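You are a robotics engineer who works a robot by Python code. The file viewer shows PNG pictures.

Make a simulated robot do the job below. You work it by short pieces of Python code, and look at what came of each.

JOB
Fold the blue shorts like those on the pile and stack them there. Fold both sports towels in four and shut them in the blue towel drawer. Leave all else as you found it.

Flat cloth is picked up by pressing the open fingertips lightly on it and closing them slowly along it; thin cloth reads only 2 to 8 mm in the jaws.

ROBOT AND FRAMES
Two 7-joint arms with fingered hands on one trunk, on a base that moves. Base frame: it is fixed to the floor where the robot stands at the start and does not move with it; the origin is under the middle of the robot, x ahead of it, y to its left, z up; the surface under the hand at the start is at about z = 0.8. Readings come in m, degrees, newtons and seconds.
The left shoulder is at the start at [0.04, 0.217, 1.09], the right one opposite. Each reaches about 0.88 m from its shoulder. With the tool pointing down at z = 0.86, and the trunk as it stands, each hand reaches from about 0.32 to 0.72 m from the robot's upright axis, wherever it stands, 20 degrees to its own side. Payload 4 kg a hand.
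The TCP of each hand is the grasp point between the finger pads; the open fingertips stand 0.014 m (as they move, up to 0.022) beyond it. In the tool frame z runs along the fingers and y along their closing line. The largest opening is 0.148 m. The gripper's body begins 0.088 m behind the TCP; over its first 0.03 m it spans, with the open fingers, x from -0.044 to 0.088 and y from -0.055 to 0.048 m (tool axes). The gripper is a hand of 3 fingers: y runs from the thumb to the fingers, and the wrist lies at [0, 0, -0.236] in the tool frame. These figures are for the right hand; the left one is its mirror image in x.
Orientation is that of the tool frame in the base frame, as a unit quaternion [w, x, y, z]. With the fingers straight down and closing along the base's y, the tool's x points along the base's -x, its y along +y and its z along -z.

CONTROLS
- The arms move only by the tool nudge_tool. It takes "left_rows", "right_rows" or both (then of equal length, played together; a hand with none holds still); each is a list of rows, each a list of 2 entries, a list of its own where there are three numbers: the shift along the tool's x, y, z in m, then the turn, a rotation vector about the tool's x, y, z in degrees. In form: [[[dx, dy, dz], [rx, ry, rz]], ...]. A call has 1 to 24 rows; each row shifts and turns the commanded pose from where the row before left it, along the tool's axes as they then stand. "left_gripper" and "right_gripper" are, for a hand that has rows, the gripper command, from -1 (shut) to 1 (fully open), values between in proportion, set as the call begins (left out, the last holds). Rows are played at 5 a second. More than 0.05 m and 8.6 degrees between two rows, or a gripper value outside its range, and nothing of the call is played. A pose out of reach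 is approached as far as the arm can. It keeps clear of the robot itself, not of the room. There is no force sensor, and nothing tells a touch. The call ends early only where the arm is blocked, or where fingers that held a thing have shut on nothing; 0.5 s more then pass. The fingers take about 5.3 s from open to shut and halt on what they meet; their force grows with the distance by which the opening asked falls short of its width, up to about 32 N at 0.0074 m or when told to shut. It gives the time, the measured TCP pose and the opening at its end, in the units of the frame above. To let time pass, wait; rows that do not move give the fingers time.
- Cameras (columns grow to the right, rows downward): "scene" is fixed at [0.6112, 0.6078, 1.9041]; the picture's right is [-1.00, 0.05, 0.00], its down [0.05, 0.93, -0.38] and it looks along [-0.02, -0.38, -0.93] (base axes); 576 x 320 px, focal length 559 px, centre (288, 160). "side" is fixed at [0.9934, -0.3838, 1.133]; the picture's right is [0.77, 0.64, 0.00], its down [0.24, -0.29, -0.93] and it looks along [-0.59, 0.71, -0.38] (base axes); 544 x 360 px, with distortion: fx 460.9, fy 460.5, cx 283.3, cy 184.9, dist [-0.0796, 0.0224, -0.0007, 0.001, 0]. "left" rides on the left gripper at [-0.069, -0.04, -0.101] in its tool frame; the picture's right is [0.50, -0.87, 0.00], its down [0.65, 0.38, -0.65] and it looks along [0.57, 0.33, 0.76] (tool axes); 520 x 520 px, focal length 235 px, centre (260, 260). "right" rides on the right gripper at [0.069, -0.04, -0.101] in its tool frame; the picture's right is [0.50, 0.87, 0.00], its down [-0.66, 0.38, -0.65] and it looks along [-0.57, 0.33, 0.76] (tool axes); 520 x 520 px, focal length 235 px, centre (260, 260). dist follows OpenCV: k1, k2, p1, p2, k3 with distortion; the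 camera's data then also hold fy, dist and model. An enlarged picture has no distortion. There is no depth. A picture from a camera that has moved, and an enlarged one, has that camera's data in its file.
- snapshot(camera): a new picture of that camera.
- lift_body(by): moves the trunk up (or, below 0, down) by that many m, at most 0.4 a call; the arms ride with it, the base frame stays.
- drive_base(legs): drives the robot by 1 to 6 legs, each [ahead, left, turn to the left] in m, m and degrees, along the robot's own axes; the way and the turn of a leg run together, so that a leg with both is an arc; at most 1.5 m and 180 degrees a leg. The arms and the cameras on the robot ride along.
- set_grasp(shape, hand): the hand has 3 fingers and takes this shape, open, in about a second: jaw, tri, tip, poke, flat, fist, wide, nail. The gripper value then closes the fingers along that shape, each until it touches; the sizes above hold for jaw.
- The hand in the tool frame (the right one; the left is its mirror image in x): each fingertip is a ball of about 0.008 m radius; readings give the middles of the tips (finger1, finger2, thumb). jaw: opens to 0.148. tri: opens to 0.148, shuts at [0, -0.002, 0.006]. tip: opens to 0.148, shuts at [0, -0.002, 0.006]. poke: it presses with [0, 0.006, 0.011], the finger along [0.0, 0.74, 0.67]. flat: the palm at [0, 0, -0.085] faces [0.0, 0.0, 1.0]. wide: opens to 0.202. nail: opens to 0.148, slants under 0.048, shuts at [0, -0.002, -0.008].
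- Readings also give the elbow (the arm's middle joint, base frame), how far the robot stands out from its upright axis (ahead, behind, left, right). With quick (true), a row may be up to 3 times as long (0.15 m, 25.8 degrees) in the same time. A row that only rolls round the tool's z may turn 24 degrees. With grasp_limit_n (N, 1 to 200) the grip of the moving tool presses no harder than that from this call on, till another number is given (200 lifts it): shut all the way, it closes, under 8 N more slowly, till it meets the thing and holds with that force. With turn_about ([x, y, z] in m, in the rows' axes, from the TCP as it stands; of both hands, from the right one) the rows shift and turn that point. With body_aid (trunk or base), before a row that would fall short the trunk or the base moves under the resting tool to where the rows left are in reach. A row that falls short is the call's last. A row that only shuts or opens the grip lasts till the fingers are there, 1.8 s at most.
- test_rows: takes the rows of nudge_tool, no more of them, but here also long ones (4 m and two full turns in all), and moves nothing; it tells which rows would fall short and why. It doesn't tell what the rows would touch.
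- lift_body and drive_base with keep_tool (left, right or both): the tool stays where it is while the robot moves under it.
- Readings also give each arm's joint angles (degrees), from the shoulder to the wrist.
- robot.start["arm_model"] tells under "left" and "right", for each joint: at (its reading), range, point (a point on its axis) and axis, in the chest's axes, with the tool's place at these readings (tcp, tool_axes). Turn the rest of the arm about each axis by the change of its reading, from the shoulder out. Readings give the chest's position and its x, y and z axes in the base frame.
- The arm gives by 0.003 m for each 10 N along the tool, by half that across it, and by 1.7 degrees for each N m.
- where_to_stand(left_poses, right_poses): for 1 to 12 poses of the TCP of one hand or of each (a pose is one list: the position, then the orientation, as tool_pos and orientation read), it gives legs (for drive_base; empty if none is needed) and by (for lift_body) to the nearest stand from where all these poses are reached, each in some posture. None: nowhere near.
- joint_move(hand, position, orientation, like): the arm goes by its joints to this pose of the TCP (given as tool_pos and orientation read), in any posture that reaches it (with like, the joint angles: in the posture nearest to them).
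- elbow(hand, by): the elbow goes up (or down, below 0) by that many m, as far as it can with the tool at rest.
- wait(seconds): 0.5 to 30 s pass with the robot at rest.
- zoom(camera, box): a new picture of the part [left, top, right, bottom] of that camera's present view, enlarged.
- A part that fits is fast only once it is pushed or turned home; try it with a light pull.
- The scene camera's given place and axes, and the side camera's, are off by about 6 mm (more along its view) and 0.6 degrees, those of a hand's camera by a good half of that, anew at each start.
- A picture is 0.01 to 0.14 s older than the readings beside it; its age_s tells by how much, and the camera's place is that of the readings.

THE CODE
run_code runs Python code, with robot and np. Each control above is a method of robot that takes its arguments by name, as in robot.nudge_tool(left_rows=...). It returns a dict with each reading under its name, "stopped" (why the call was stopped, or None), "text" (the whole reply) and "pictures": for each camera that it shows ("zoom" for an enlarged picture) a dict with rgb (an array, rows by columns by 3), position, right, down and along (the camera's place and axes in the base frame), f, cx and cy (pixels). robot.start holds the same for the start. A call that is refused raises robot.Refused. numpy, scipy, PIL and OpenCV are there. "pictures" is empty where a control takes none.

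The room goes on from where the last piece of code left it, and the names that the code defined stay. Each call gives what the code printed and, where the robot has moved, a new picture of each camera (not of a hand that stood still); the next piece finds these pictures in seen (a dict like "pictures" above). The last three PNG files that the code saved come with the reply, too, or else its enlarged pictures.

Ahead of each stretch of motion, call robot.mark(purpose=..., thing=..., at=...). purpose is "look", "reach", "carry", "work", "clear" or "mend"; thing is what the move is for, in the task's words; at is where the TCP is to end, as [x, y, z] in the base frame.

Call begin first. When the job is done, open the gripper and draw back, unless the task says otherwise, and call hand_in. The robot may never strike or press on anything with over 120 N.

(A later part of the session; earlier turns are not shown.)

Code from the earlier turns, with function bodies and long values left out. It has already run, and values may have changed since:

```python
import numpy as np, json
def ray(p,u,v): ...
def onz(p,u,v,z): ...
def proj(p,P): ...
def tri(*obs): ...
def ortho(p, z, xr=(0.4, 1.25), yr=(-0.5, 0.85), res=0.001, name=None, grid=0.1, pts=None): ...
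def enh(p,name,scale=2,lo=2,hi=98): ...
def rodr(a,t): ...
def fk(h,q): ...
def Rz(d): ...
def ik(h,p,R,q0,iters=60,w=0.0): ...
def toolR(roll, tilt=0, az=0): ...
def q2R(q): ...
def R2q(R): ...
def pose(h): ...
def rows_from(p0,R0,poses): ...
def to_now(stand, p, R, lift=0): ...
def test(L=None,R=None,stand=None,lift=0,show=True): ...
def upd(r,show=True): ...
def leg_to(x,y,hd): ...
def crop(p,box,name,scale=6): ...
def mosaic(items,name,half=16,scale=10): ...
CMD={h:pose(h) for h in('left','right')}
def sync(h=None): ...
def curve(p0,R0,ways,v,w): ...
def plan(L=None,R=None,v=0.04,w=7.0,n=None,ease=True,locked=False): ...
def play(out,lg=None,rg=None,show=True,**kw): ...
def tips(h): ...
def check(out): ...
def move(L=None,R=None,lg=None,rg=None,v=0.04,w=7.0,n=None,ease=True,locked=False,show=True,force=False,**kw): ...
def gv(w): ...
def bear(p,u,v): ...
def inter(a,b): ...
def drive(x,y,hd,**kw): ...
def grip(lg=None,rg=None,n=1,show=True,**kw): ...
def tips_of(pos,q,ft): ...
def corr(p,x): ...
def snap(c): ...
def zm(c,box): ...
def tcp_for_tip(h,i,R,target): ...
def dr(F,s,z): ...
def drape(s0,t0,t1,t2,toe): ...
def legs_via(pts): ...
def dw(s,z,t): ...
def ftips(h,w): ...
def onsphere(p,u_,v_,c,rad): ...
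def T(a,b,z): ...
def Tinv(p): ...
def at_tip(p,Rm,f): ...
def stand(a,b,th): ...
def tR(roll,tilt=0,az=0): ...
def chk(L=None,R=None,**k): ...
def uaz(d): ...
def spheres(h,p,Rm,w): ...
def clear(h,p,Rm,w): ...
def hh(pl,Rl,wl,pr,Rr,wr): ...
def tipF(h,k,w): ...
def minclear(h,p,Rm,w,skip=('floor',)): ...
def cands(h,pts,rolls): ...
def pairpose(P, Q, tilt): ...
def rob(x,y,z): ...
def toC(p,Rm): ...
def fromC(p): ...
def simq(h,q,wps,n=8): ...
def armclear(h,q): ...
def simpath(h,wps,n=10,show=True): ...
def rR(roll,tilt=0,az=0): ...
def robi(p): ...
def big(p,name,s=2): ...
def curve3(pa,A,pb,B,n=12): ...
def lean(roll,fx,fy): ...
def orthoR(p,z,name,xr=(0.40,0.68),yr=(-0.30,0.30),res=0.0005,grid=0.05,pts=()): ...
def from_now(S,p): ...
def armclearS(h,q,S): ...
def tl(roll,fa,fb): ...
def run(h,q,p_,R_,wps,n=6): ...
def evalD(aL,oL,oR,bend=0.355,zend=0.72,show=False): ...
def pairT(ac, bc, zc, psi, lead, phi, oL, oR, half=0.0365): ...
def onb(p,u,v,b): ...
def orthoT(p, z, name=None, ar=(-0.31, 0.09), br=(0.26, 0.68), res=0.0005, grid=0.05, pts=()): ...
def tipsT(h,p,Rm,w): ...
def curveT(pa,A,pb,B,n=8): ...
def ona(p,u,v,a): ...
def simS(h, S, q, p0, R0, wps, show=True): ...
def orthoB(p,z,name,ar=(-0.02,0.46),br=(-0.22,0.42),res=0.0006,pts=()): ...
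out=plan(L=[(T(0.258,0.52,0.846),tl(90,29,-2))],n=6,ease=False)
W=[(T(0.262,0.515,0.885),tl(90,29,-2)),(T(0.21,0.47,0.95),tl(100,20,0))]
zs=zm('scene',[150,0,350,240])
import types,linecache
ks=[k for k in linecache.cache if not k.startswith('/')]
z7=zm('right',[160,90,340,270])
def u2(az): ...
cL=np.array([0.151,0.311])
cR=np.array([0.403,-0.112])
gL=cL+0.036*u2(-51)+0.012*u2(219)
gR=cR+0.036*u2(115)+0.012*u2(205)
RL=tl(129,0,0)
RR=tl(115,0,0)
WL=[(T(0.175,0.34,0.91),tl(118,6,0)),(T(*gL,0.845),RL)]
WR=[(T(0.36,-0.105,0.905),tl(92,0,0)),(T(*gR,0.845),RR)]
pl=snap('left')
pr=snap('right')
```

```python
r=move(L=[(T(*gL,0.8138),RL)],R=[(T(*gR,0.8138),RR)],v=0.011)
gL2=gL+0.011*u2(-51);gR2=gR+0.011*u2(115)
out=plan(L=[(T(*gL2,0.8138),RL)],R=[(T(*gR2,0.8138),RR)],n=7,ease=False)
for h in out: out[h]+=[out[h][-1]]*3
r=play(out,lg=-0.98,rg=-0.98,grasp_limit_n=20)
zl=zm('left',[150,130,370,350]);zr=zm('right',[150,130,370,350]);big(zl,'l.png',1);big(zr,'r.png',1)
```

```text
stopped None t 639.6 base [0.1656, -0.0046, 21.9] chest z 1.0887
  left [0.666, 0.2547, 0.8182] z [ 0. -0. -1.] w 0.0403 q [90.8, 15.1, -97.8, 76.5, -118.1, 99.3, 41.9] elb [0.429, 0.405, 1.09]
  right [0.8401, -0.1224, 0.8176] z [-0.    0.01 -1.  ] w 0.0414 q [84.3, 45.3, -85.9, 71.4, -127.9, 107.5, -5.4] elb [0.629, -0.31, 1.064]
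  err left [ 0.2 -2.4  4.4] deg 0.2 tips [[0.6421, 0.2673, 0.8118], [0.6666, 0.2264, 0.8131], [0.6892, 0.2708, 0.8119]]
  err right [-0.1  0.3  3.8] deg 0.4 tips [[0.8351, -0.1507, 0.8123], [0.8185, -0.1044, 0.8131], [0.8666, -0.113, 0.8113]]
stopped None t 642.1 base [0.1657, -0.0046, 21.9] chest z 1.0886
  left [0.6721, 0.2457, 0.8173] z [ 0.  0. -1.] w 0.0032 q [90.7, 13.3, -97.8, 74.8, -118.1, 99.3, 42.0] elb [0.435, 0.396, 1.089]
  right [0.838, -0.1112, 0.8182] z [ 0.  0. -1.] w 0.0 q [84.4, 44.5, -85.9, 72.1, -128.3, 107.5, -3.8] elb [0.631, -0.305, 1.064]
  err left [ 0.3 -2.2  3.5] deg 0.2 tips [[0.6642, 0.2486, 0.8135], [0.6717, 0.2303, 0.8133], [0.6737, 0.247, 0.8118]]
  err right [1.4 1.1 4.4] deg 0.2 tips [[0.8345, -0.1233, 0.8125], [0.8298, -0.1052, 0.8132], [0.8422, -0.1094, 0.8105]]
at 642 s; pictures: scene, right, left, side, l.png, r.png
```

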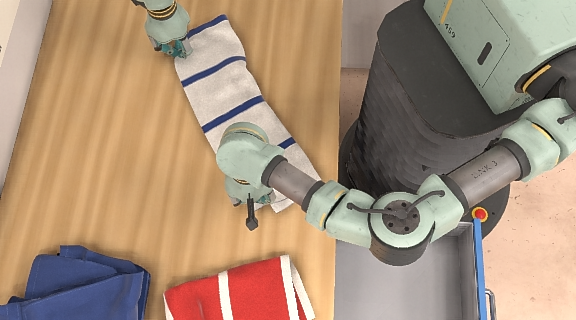

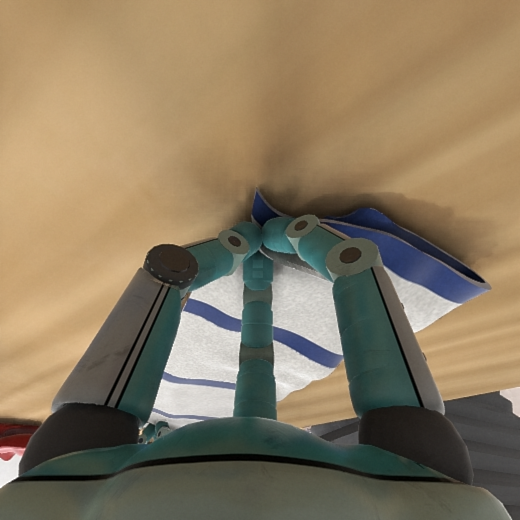

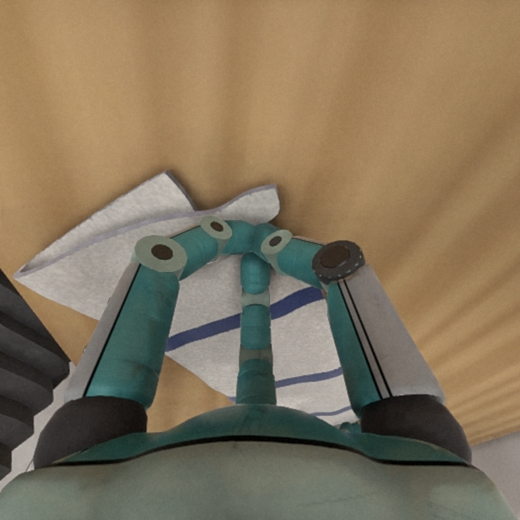

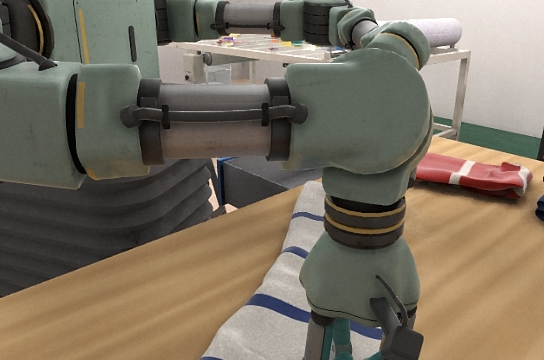

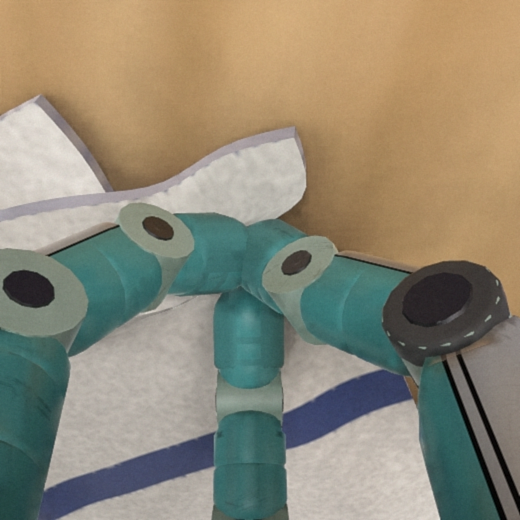

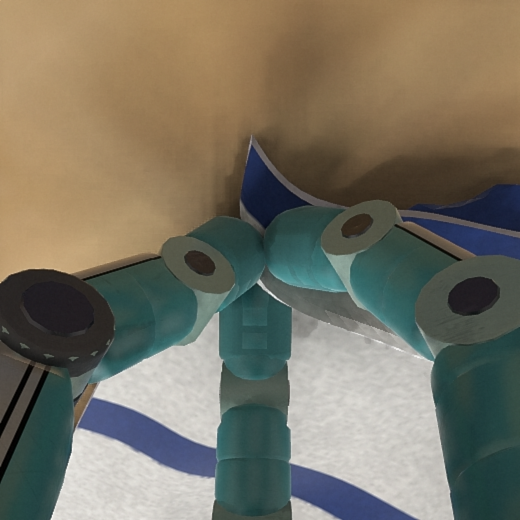

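```python
n_=u2(212)
r=move(L=[(T(*(gL2+0.004*n_),0.84),RL)],R=[(T(*(gR2+0.004*n_),0.84),RR)],v=0.009)
pl=snap('left');pr=snap('right');big(pl,'l.png',2);big(pr,'r.png',2)
```

```text
stopped None t 643.6 base [0.1656, -0.0046, 21.9] chest z 1.0885
  left [0.6677, 0.2437, 0.8407] z [ 0.  0. -1.] w 0.0029 q [93.2, 14.0, -97.5, 77.0, -117.2, 101.4, 42.4] elb [0.432, 0.399, 1.106]
  right [0.8335, -0.1139, 0.8401] z [-0.  0. -1.] w 0.0 q [87.1, 45.5, -86.6, 74.2, -128.1, 110.4, -4.1] elb [0.629, -0.311, 1.077]
  err left [-0.5 -2.4  0.7] deg 0.3 tips [[0.6598, 0.2467, 0.8369], [0.6673, 0.2283, 0.8366], [0.6693, 0.245, 0.8352]]
  err right [0.5 0.2 0.1] deg 0.1 tips [[0.83, -0.126, 0.8344], [0.83, -0.1065, 0.8364], [0.8376, -0.1121, 0.8324]]
at 644 s; pictures: scene, right, left, side, l.png, r.png
```

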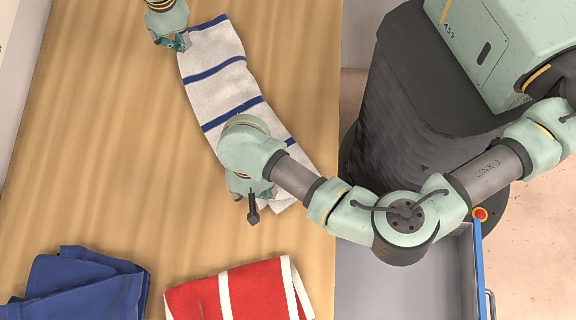

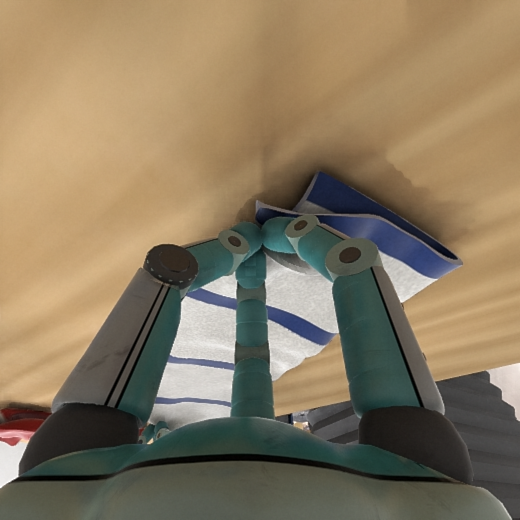

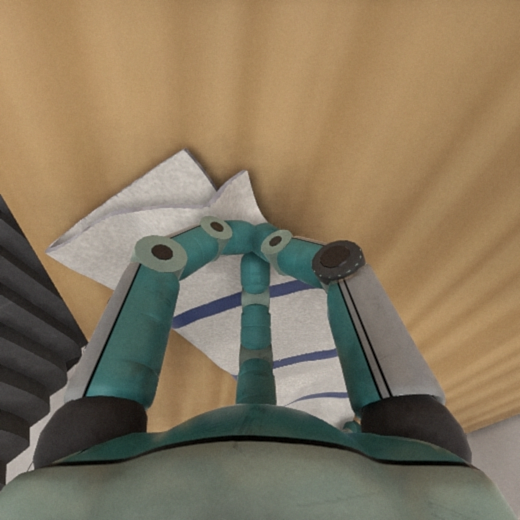

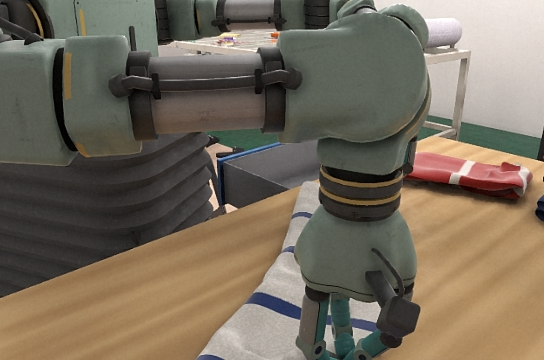

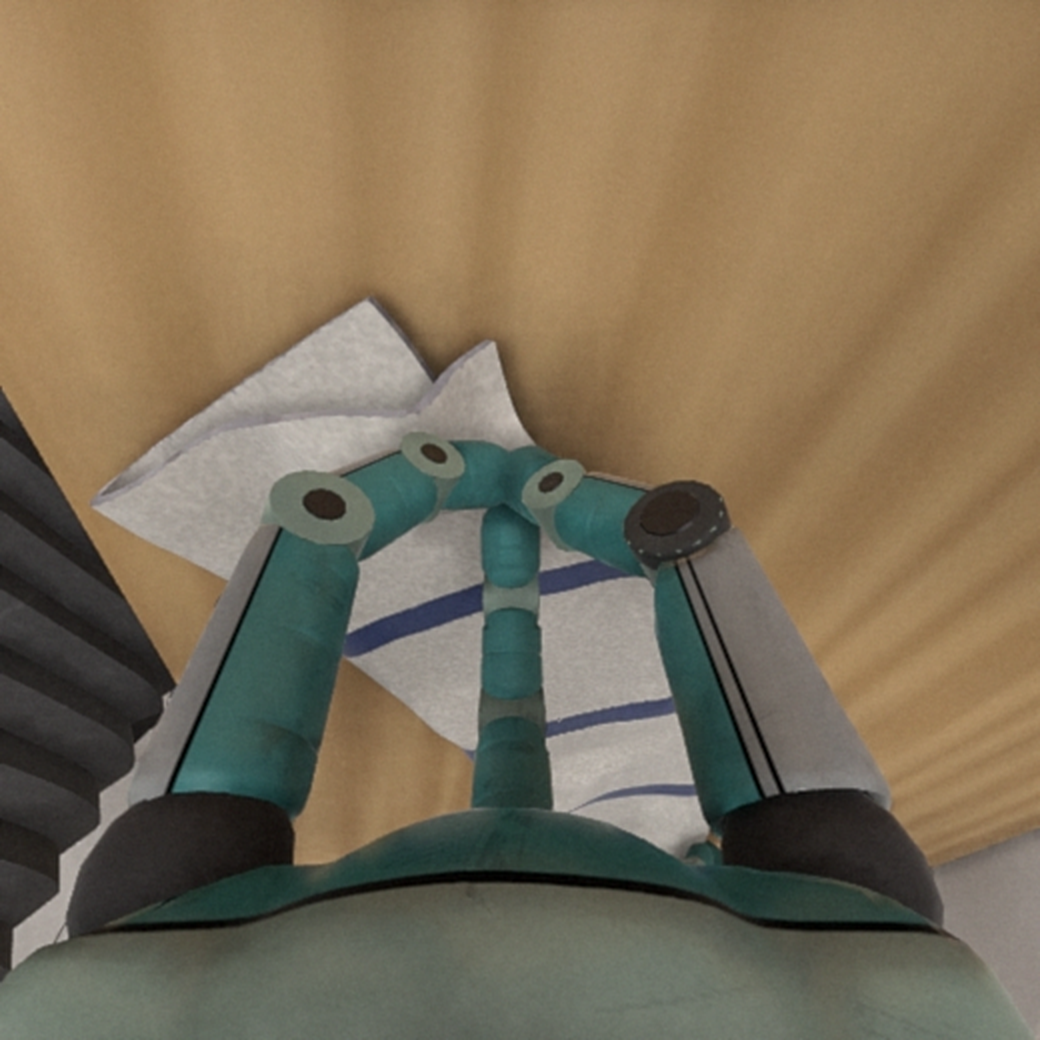

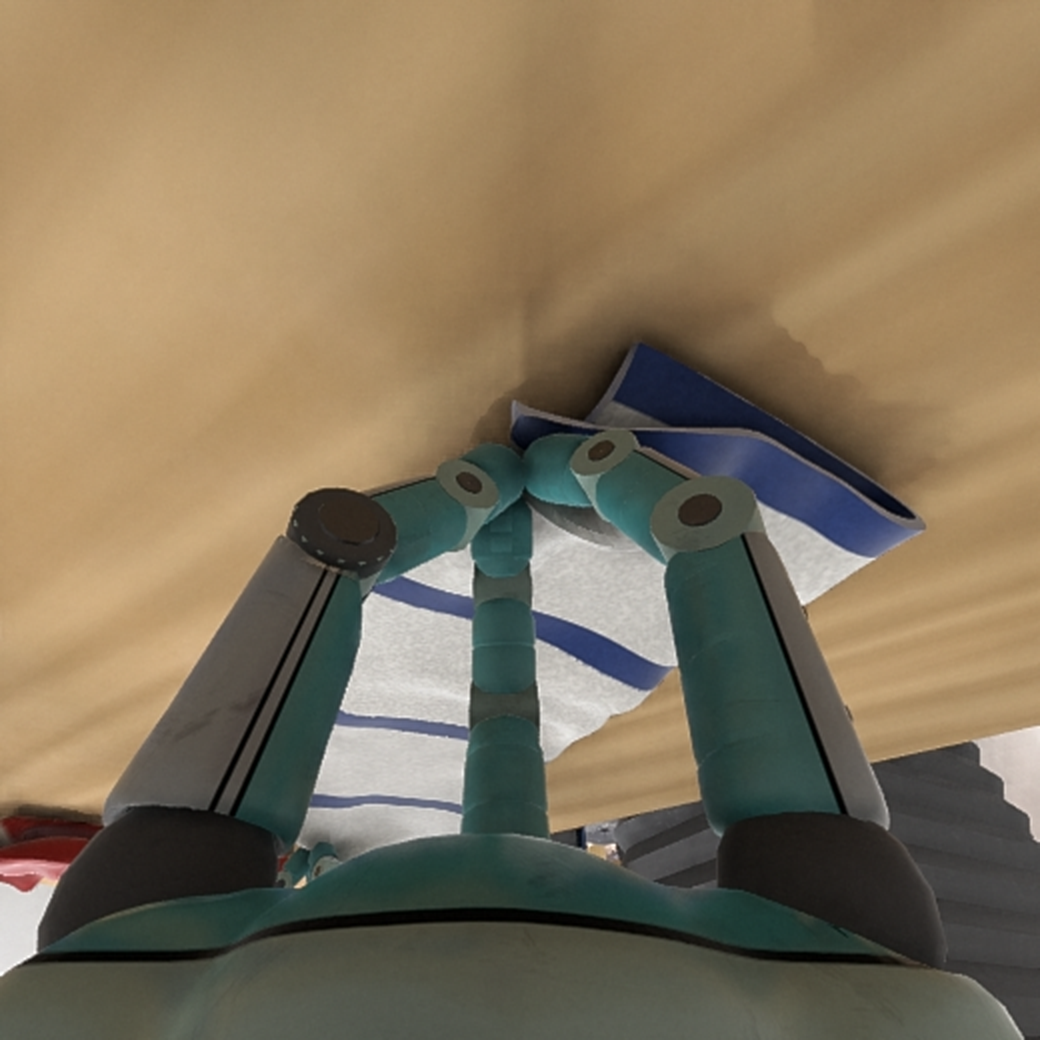

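```python
robot.mark(purpose='mend',thing='white sports towel',at=T(*gL2,0.8138).tolist())
out=plan(L=[(T(*(gL2+0.003*u2(39)),0.842),RL)],R=[(T(*(gR2+0.003*u2(25)),0.842),RR)],n=11,ease=False)
r=play(out,lg=gv(0.062),rg=gv(0.062))
pl=snap('left');pr=snap('right')
orthoB(pl,0.805,'o1.png',ar=(0.05,0.25),br=(0.19,0.39),res=0.0003,pts=[t[:2] for t in tipsT('left',*CMD['left'],0.062)])
orthoB(pr,0.805,'o2.png',ar=(0.27,0.47),br=(-0.19,0.01),res=0.0003,pts=[t[:2] for t in tipsT('right',*CMD['right'],0.062)])
```

```text
stopped None t 646.9 base [0.1656, -0.0046, 21.9] chest z 1.0885
  left [0.6739, 0.2481, 0.8429] z [ 0.  0. -1.] w 0.0616 q [93.5, 13.5, -97.7, 74.8, -116.8, 101.5, 40.6] elb [0.434, 0.396, 1.107]
  right [0.8395, -0.1116, 0.8426] z [-0.  0. -1.] w 0.063 q [87.6, 44.5, -86.8, 72.1, -127.9, 110.5, -5.3] elb [0.631, -0.305, 1.079]
  err left [-0.4 -1.4  0.9] deg 0.3 tips [[0.6382, 0.2661, 0.8369], [0.6767, 0.2098, 0.8372], [0.7068, 0.2701, 0.8366]]
  err right [ 0.  -0.2  0.6] deg 0.1 tips [[0.8314, -0.1507, 0.836], [0.8098, -0.0861, 0.8366], [0.8763, -0.0986, 0.8369]]
at 647 s; pictures: scene, right, left, side, o1.png, o2.png
```

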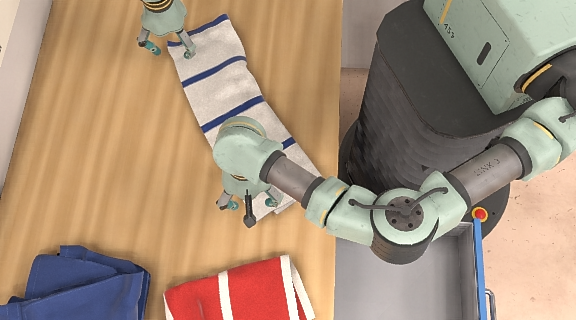

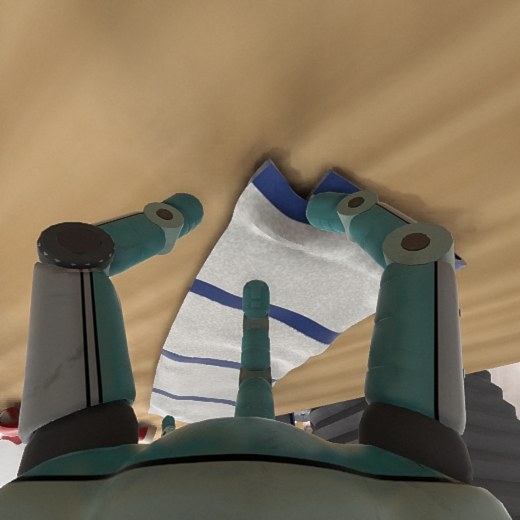

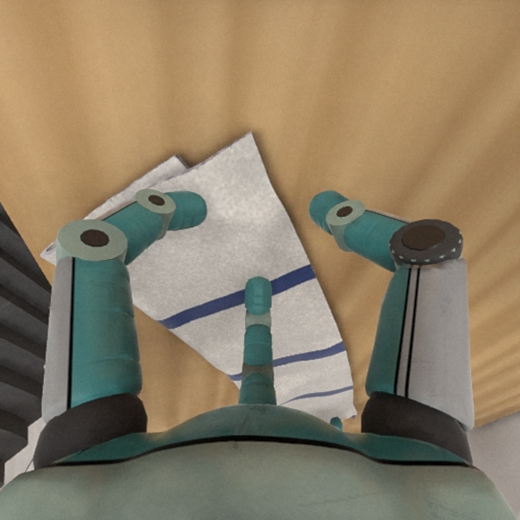

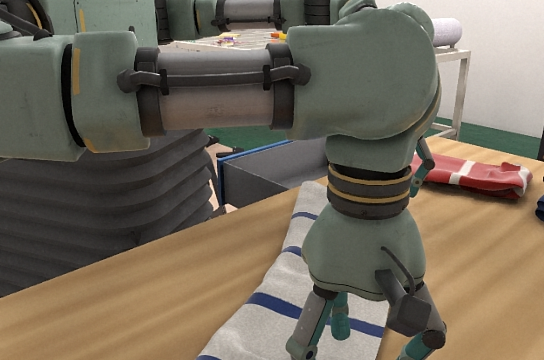

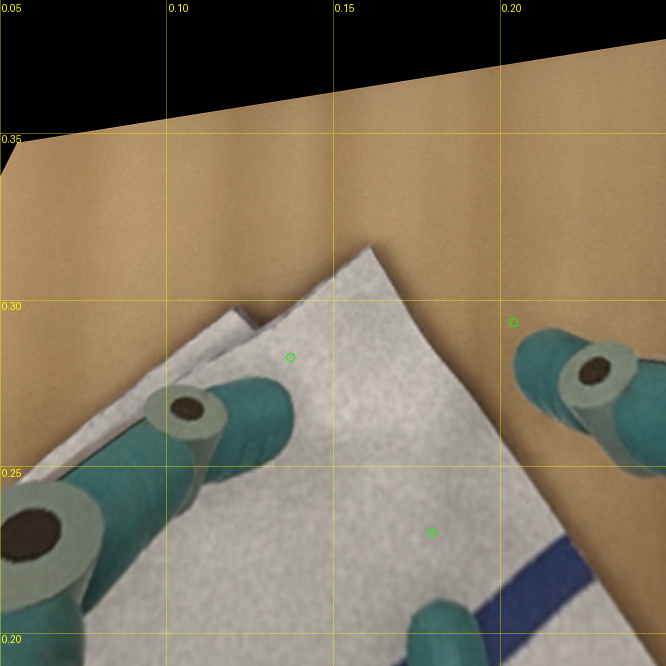

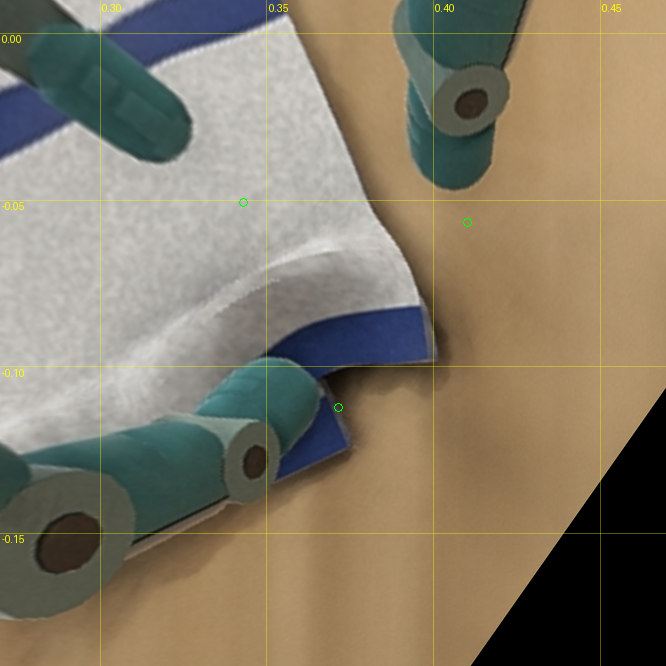

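```python
cL=np.array([0.162,0.316])
gL=cL+0.046*u2(-54)+0.004*u2(217);gR=np.array([0.3825,-0.0575])
RL=tl(7,0,0);RR=tl(235,0,0)
WL=[(T(*(gL*0.5+gL2*0.5),0.846),tl(68,0,0)),(T(*gL,0.84),RL),(T(*gL,0.8145),RL)];WR=[(T(*(gR*0.5+gR2*0.5),0.846),tl(175,0,0)),(T(*gR,0.84),RR),(T(*gR,0.8145),RR)]
print(simpath('left',WL),simpath('right',WR))
print(tipsT('left',*WL[-1],0.062),tipsT('right',*WR[-1],0.062))
robot.mark(purpose='mend',thing='white sports towel',at=WL[-1][0].tolist())
r=move(L=WL,R=WR,v=0.011,w=8.4)
pl=snap('left');pr=snap('right');big(pl,'l.png',2);big(pr,'r.png',2)
```

```text
left [96.0, 12.0, -103.0, 71.0, -110.0, 97.0, -22.0] 0.0001 elbow [-0.075, 0.382, 1.122]
   left [97.0, 11.0, -108.0, 68.0, -105.0, 93.0, -84.0] 0.0001 elbow [-0.071, 0.375, 1.128]
   left [95.0, 11.0, -108.0, 68.0, -106.0, 91.0, -83.0] 0.0 elbow [-0.069, 0.374, 1.111]
  min clear {'table': 0.191, 'front': 0.298, 'near': 0.246, 'far': 0.36, 'wall': 0.764}
   right [92.0, 42.0, -95.0, 69.0, -121.0, 106.0, -64.0] 0.0001 elbow [0.193, -0.276, 1.094]
   right [94.0, 40.0, -101.0, 67.0, -115.0, 101.0, -122.0] 0.0001 elbow [0.195, -0.263, 1.103]
   right [91.0, 40.0, -100.0, 66.0, -115.0, 98.0, -121.0] 0.0 elbow [0.195, -0.261, 1.088]
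  min clear {'table': 0.191, 'front': 0.656, 'near': 0.478, 'far': 0.762, 'wall': 0.204}
0.191 0.191
[[0.1906, 0.2377, 0.8085], [0.1499, 0.2916, 0.8085], [0.217, 0.2998, 0.8085]] [[0.3506, -0.0351, 0.8085], [0.4178, -0.041, 0.8085], [0.3791, -0.0964, 0.8085]]
stopped None t 651.0 base [0.1656, -0.0046, 21.9] chest z 1.0845
  left [0.6864, 0.2532, 0.8183] z [ 0. -0. -1.] w 0.0619 q [96.4, 10.7, -108.3, 69.6, -104.9, 90.8, -81.4] elb [0.441, 0.381, 1.116]
  right [0.8486, -0.0969, 0.8178] z [-0.  0. -1.] w 0.063 q [92.5, 40.9, -101.0, 67.2, -114.5, 98.2, -121.3] elb [0.638, -0.283, 1.092]
  err left [-0.9 -2.6  3.8] deg 0.1 tips [[0.7206, 0.2739, 0.8122], [0.6521, 0.2722, 0.8125], [0.6875, 0.2137, 0.812]]
  err right [ 0.  -0.4  3.3] deg 0.2 tips [[0.8866, -0.0844, 0.8112], [0.8415, -0.1363, 0.8129], [0.819, -0.0715, 0.8122]]
at 651 s; pictures: scene, right, left, side, l.png, r.png
```

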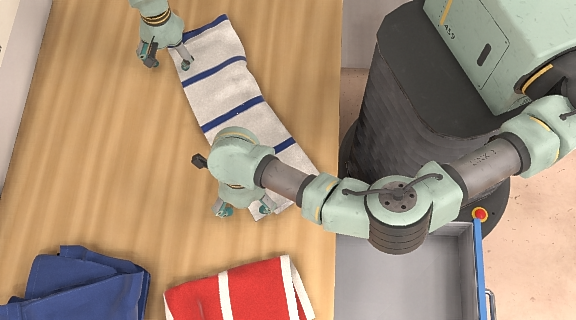

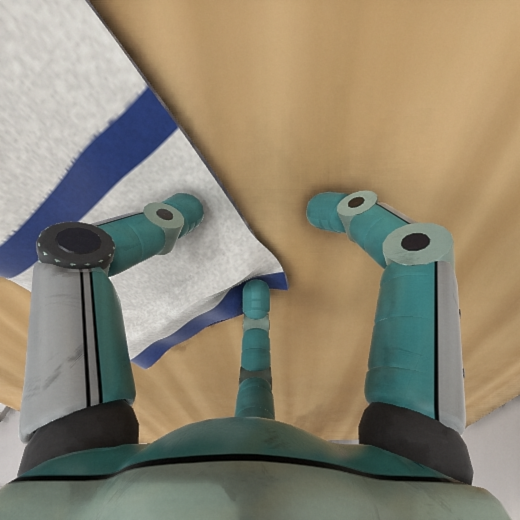

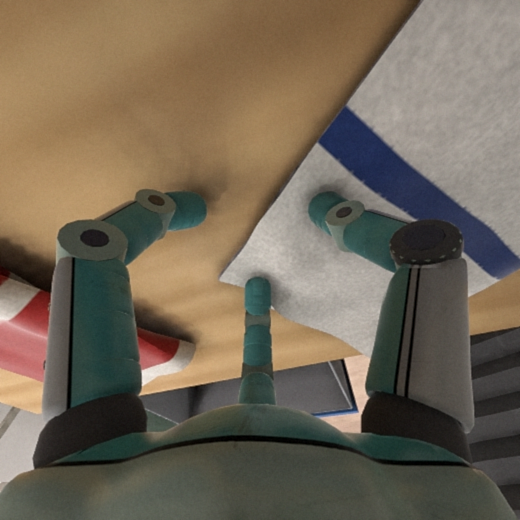

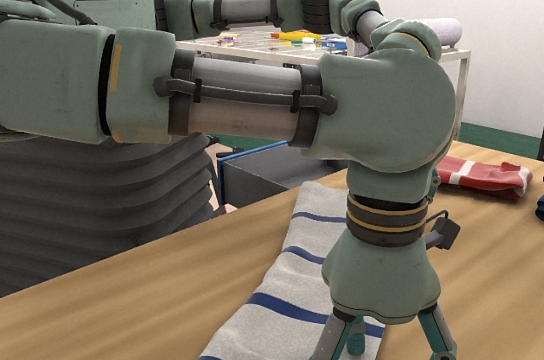

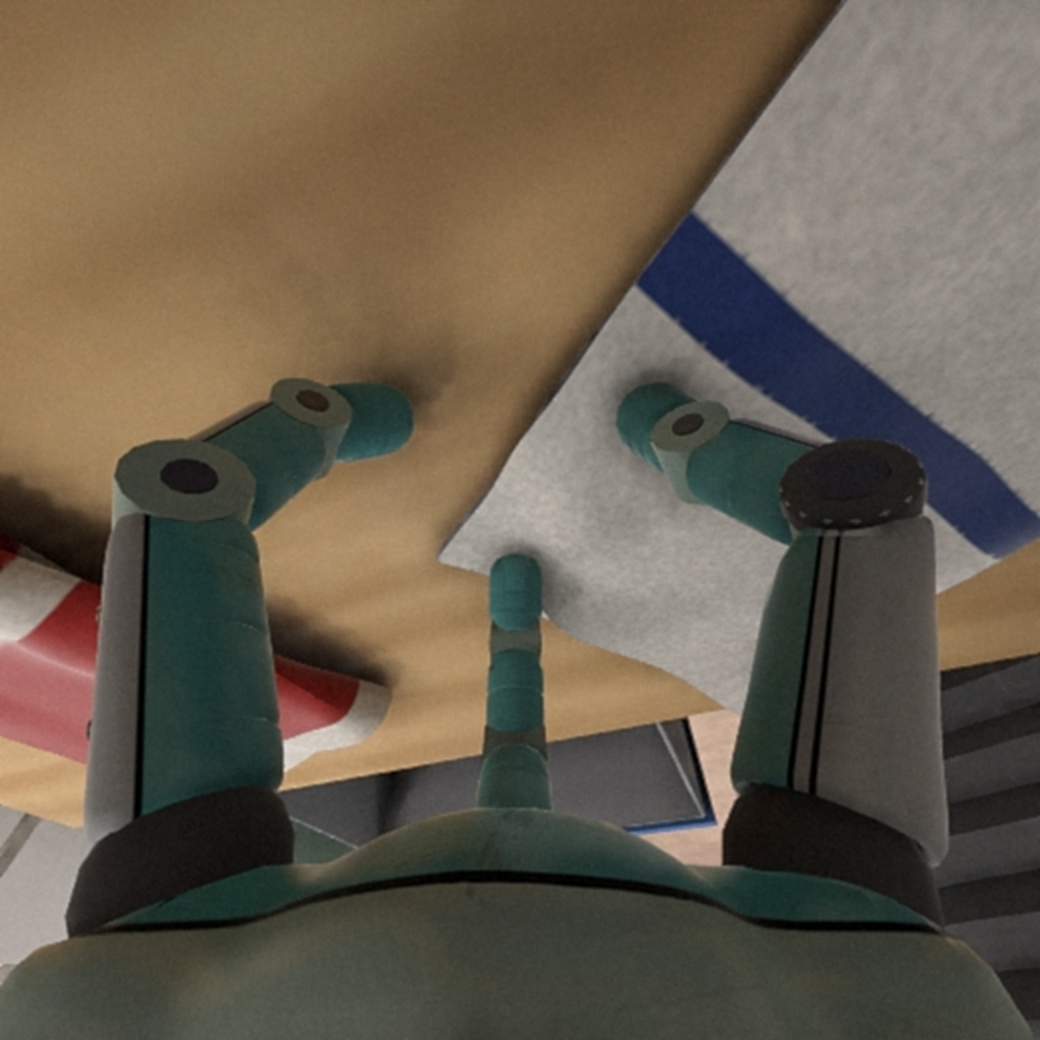

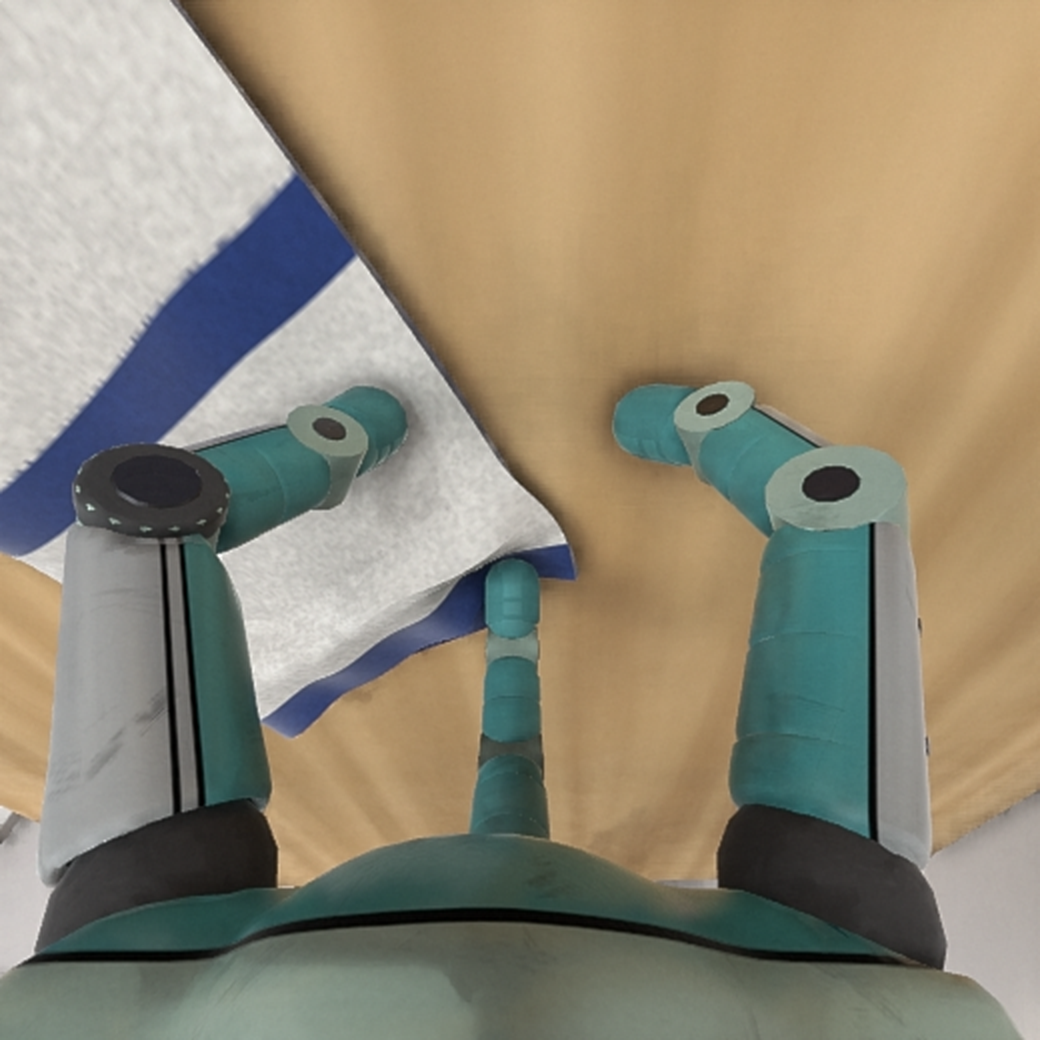

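```python
gL2=gL+0.02*u2(-54);gR2=gR+0.02*u2(115)
out=plan(L=[(T(*gL2,0.8145),RL)],R=[(T(*gR2,0.8145),RR)],n=10,ease=False)
for h in out: out[h]+=[out[h][-1]]*4
r=play(out,lg=-0.97,rg=-0.97,grasp_limit_n=20)
zl=zm('left',[150,130,370,350]);zr=zm('right',[150,130,370,350]);big(zl,'l.png',1);big(zr,'r.png',1)
```

```text
stopped None t 654.4 base [0.1656, -0.0046, 21.9] chest z 1.0844
  left [0.6973, 0.2358, 0.8179] z [ 0.  0. -1.] w 0.0079 q [96.0, 7.4, -108.3, 66.0, -104.5, 91.2, -81.8] elb [0.451, 0.363, 1.114]
  right [0.8425, -0.0782, 0.8171] z [-0.  0. -1.] w 0.0119 q [92.4, 39.4, -100.8, 68.4, -114.8, 98.2, -118.5] elb [0.64, -0.273, 1.092]
  err left [ 0.  -2.7  3.4] deg 0.2 tips [[0.7079, 0.2378, 0.8114], [0.6936, 0.2385, 0.8117], [0.6984, 0.2212, 0.8131]]
  err right [ 0.5 -0.6  2.6] deg 0.1 tips [[0.8475, -0.0743, 0.8101], [0.8379, -0.0911, 0.8117], [0.8313, -0.0687, 0.8131]]
at 654 s; pictures: scene, right, left, side, l.png, r.png
```

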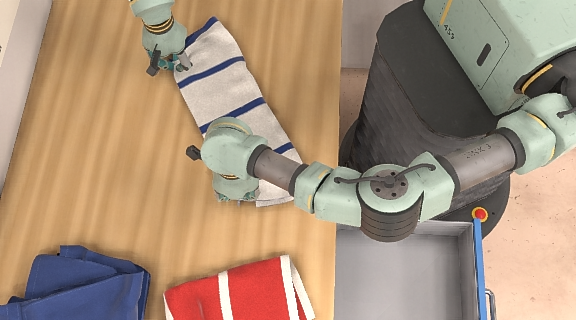

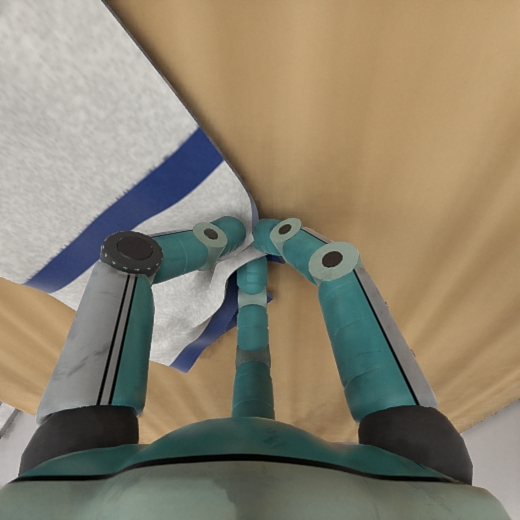

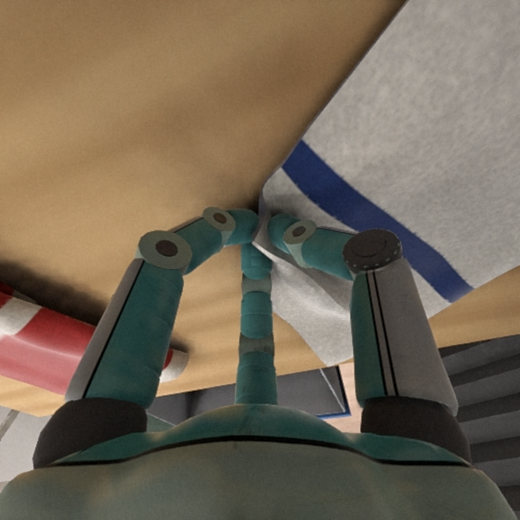

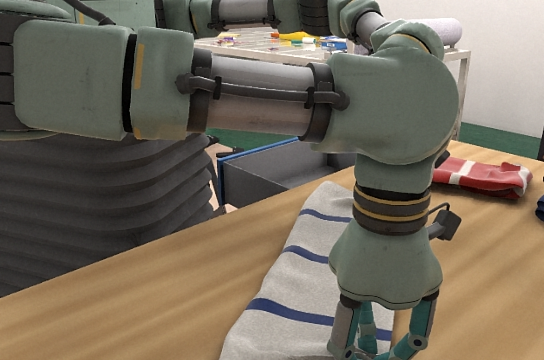

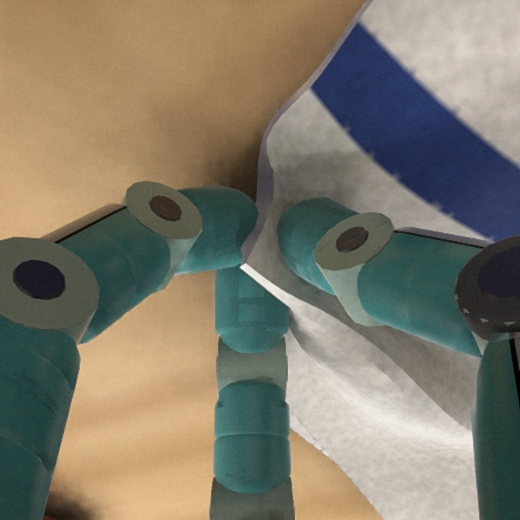

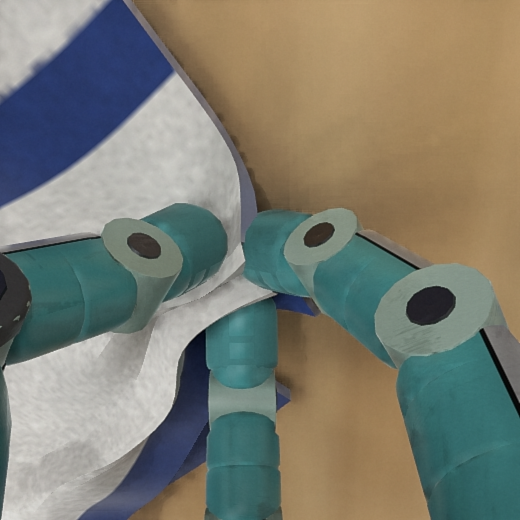

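```python
n_=u2(212)
WL=[(T(*(gL2+0.01*n_),0.85),RL),(T(*(gL2+0.045*n_),0.905),RL)];WR=[(T(*(gR2+0.01*n_),0.85),RR),(T(*(gR2+0.045*n_),0.905),RR)]
print(simpath('left',WL),simpath('right',WR))
robot.mark(purpose='mend',thing='white sports towel',at=WL[-1][0].tolist())
r=move(L=WL,R=WR,v=0.015,locked=True)
pl=snap('left');pr=snap('right');big(pl,'l.png',2);big(pr,'r.png',2)
zs=zm('scene',[150,0,350,240]);orthoB(zs,0.805,'o2.png')
```

```text
left [99.0, 9.0, -108.0, 68.0, -103.0, 94.0, -82.0] 0.0001 elbow [-0.065, 0.361, 1.134]
   left [105.0, 12.0, -106.0, 78.0, -102.0, 97.0, -77.0] 0.0001 elbow [-0.082, 0.373, 1.175]
  min clear {'table': 0.194, 'front': 0.304, 'near': 0.254, 'far': 0.384, 'wall': 0.731}
   right [96.0, 40.0, -102.0, 71.0, -115.0, 102.0, -119.0] 0.0001 elbow [0.193, -0.263, 1.109]
   right [103.0, 45.0, -102.0, 81.0, -115.0, 108.0, -117.0] 0.0001 elbow [0.183, -0.297, 1.141]
  min clear {'table': 0.194, 'front': 0.651, 'near': 0.463, 'far': 0.745, 'wall': 0.19}
0.194 0.19
stopped None t 656.8 base [0.1656, -0.0046, 21.9] chest z 1.0844
  left [0.6565, 0.2162, 0.9056] z [-0.  0. -1.] w 0.0076 q [106.1, 11.5, -105.5, 80.1, -102.0, 97.2, -75.4] elb [0.429, 0.382, 1.179]
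  right [0.8017, -0.0983, 0.9051] z [-0.  0. -1.] w 0.0119 q [103.8, 46.2, -102.3, 82.9, -114.9, 107.7, -115.8] elb [0.622, -0.318, 1.145]
  err left [-0.4 -2.5  0.6] deg 0.1 tips [[0.6671, 0.2182, 0.8991], [0.6534, 0.2191, 0.8997], [0.6576, 0.2016, 0.9008]]
  err right [ 0.1 -0.9  0.1] deg 0.1 tips [[0.8067, -0.0944, 0.8981], [0.7971, -0.1112, 0.8997], [0.7905, -0.0888, 0.9011]]
at 657 s; pictures: scene, right, left, side, l.png, r.png, o2.png
```

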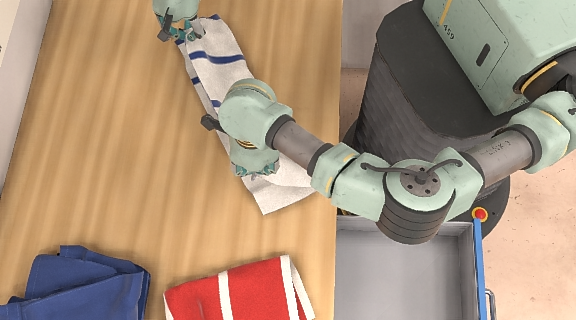

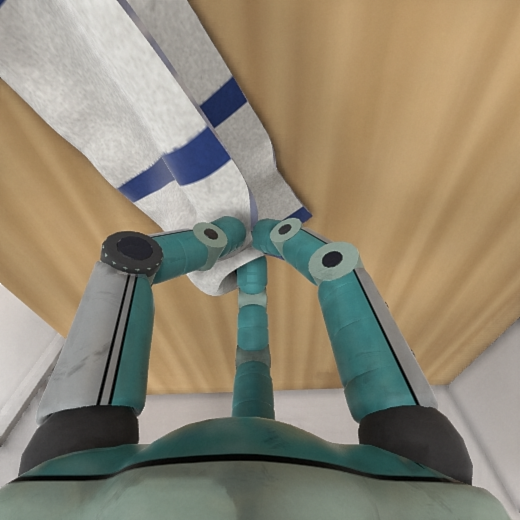

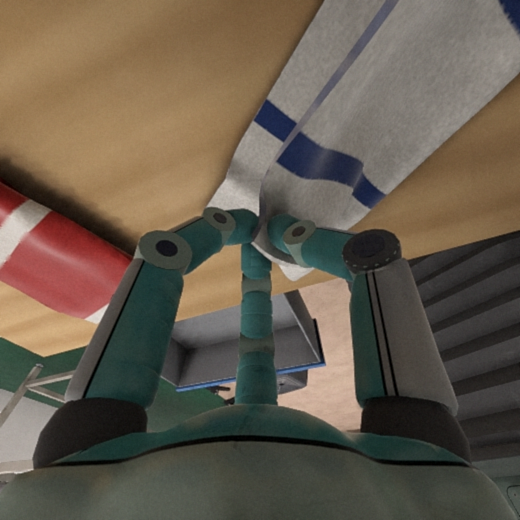

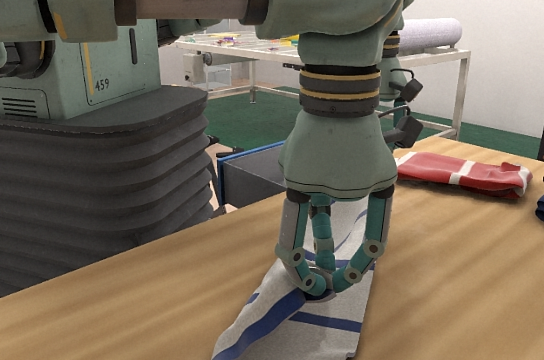

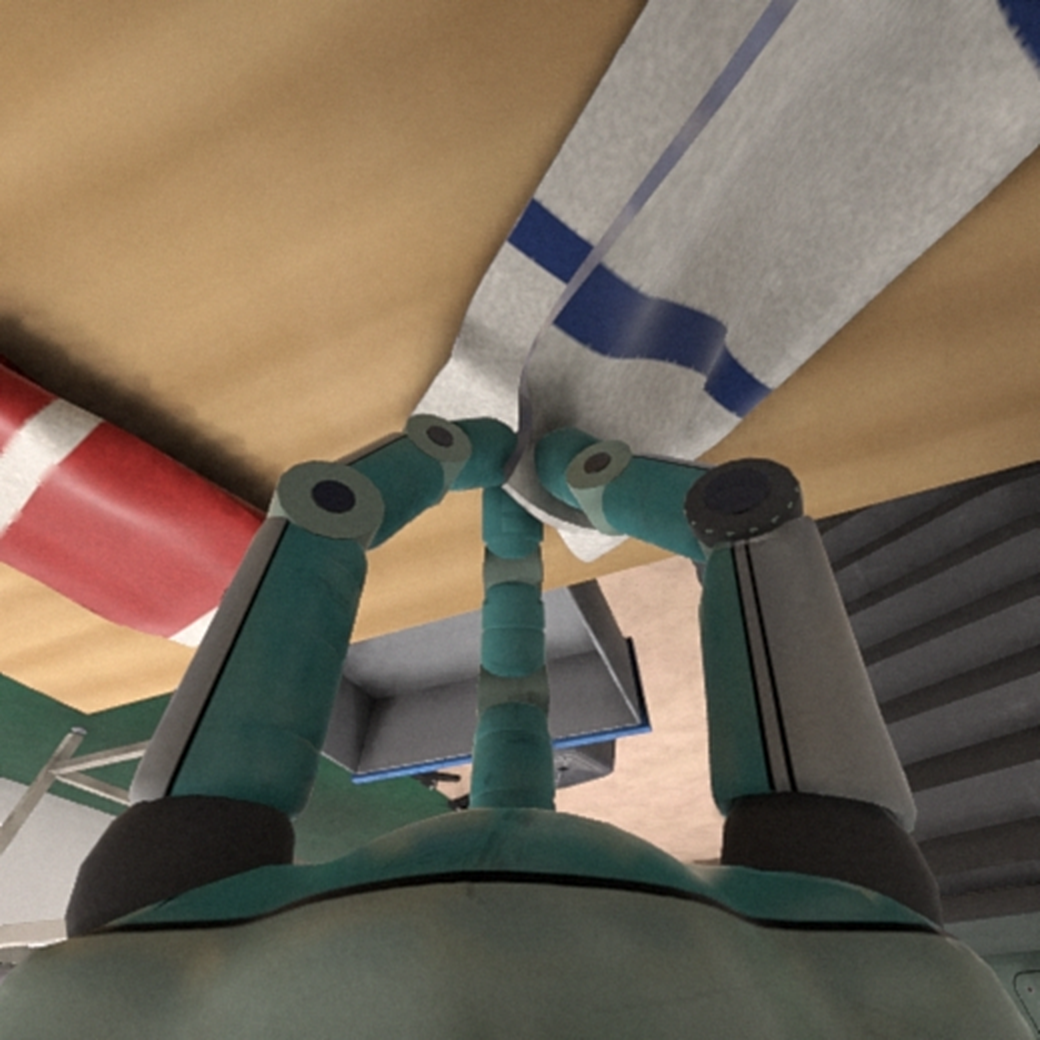

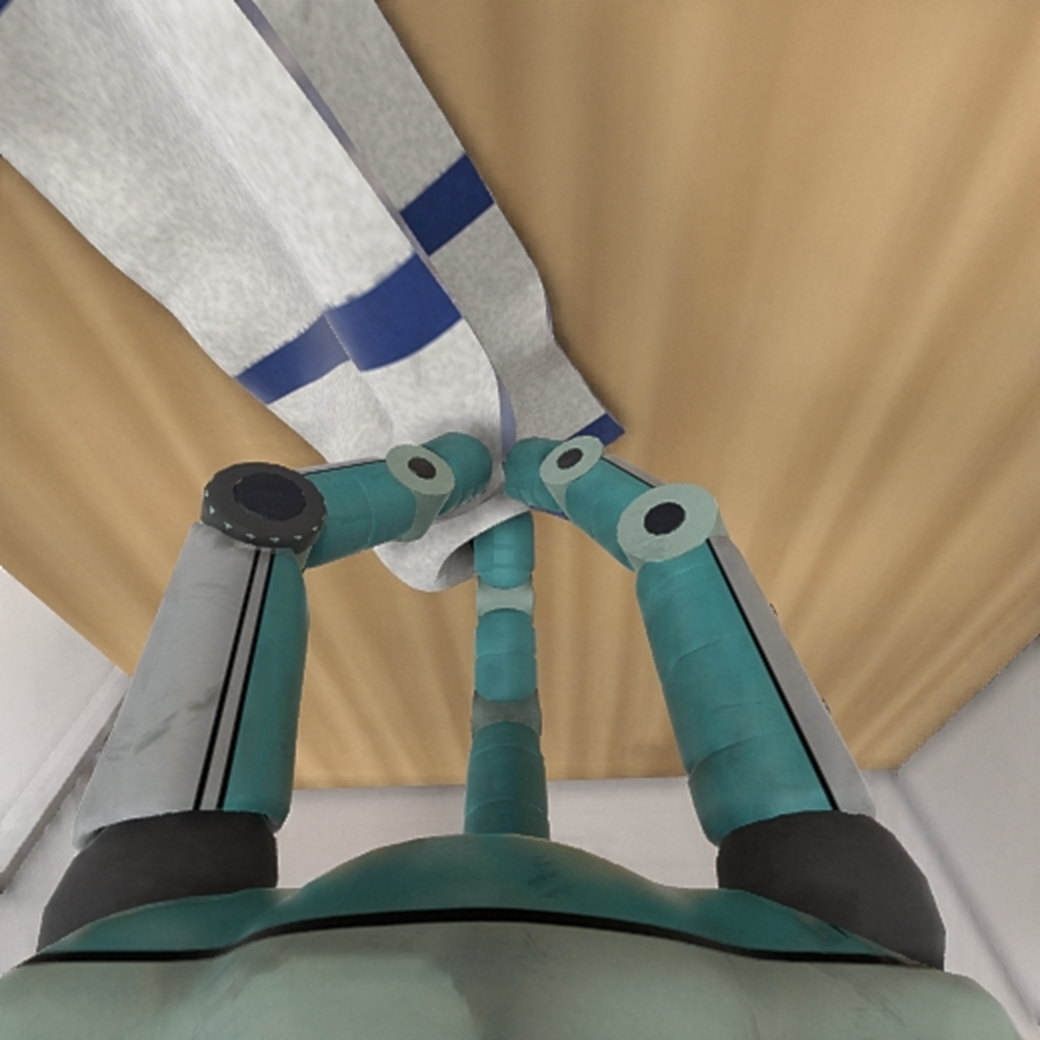

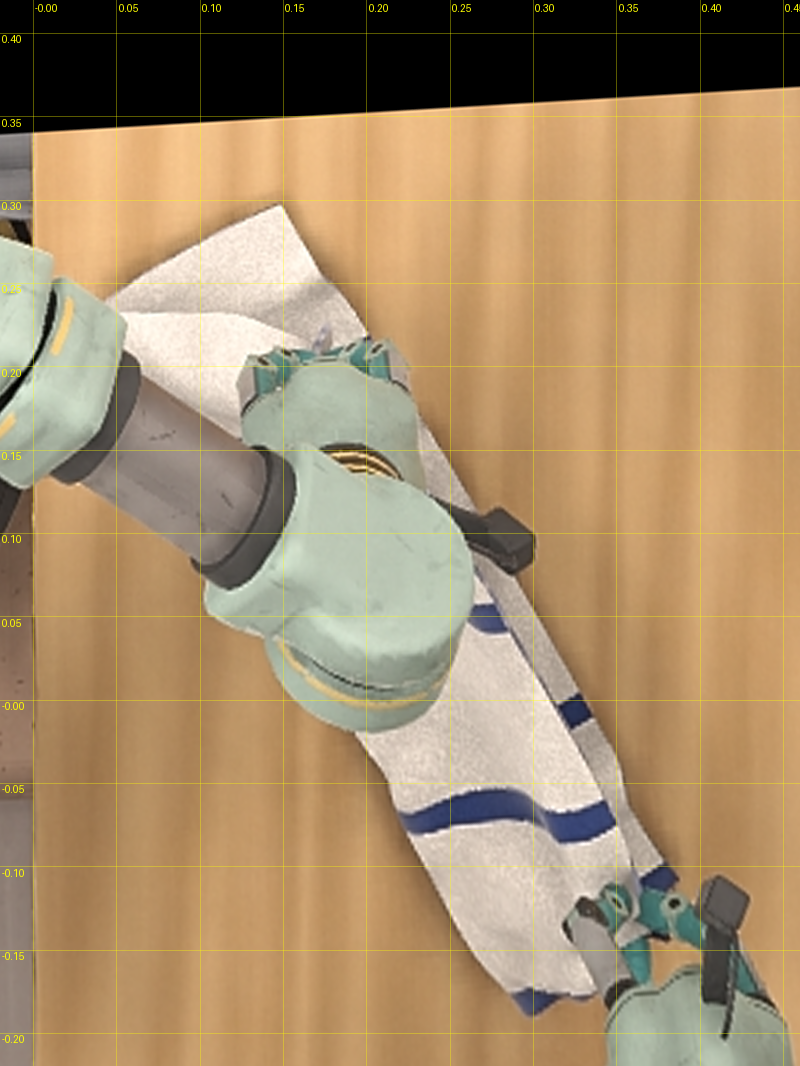

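```python
WL=[(T(*(gL2+0.085*n_),0.955),RL)];WR=[(T(*(gR2+0.085*n_),0.955),RR)]
r=move(L=WL,R=WR,v=0.015,locked=True)
pl=snap('left');pr=snap('right');big(pl,'l.png',2);big(pr,'r.png',2)
zs=zm('scene',[150,0,350,240]);orthoB(zs,0.805,'o2.png')
```

```text
stopped None t 658.6 base [0.1656, -0.0046, 21.9] chest z 1.0844
  left [0.6206, 0.1989, 0.9555] z [ 0.  0. -1.] w 0.0076 q [111.9, 13.7, -102.8, 88.4, -99.8, 100.6, -70.8] elb [0.412, 0.389, 1.214]
  right [0.7659, -0.1162, 0.9545] z [-0.  0. -1.] w 0.0119 q [111.1, 50.7, -102.7, 91.6, -114.5, 114.0, -114.8] elb [0.604, -0.348, 1.171]
  err left [-0.4 -2.2  0.5] deg 0.2 tips [[0.6312, 0.2009, 0.949], [0.6176, 0.2018, 0.9496], [0.6217, 0.1843, 0.9507]]
  err right [ 0.2 -1.2 -0.5] deg 0.1 tips [[0.7709, -0.1123, 0.9475], [0.7613, -0.1291, 0.9491], [0.7547, -0.1067, 0.9505]]
at 659 s; pictures: scene, right, left, side, l.png, r.png, o2.png
```

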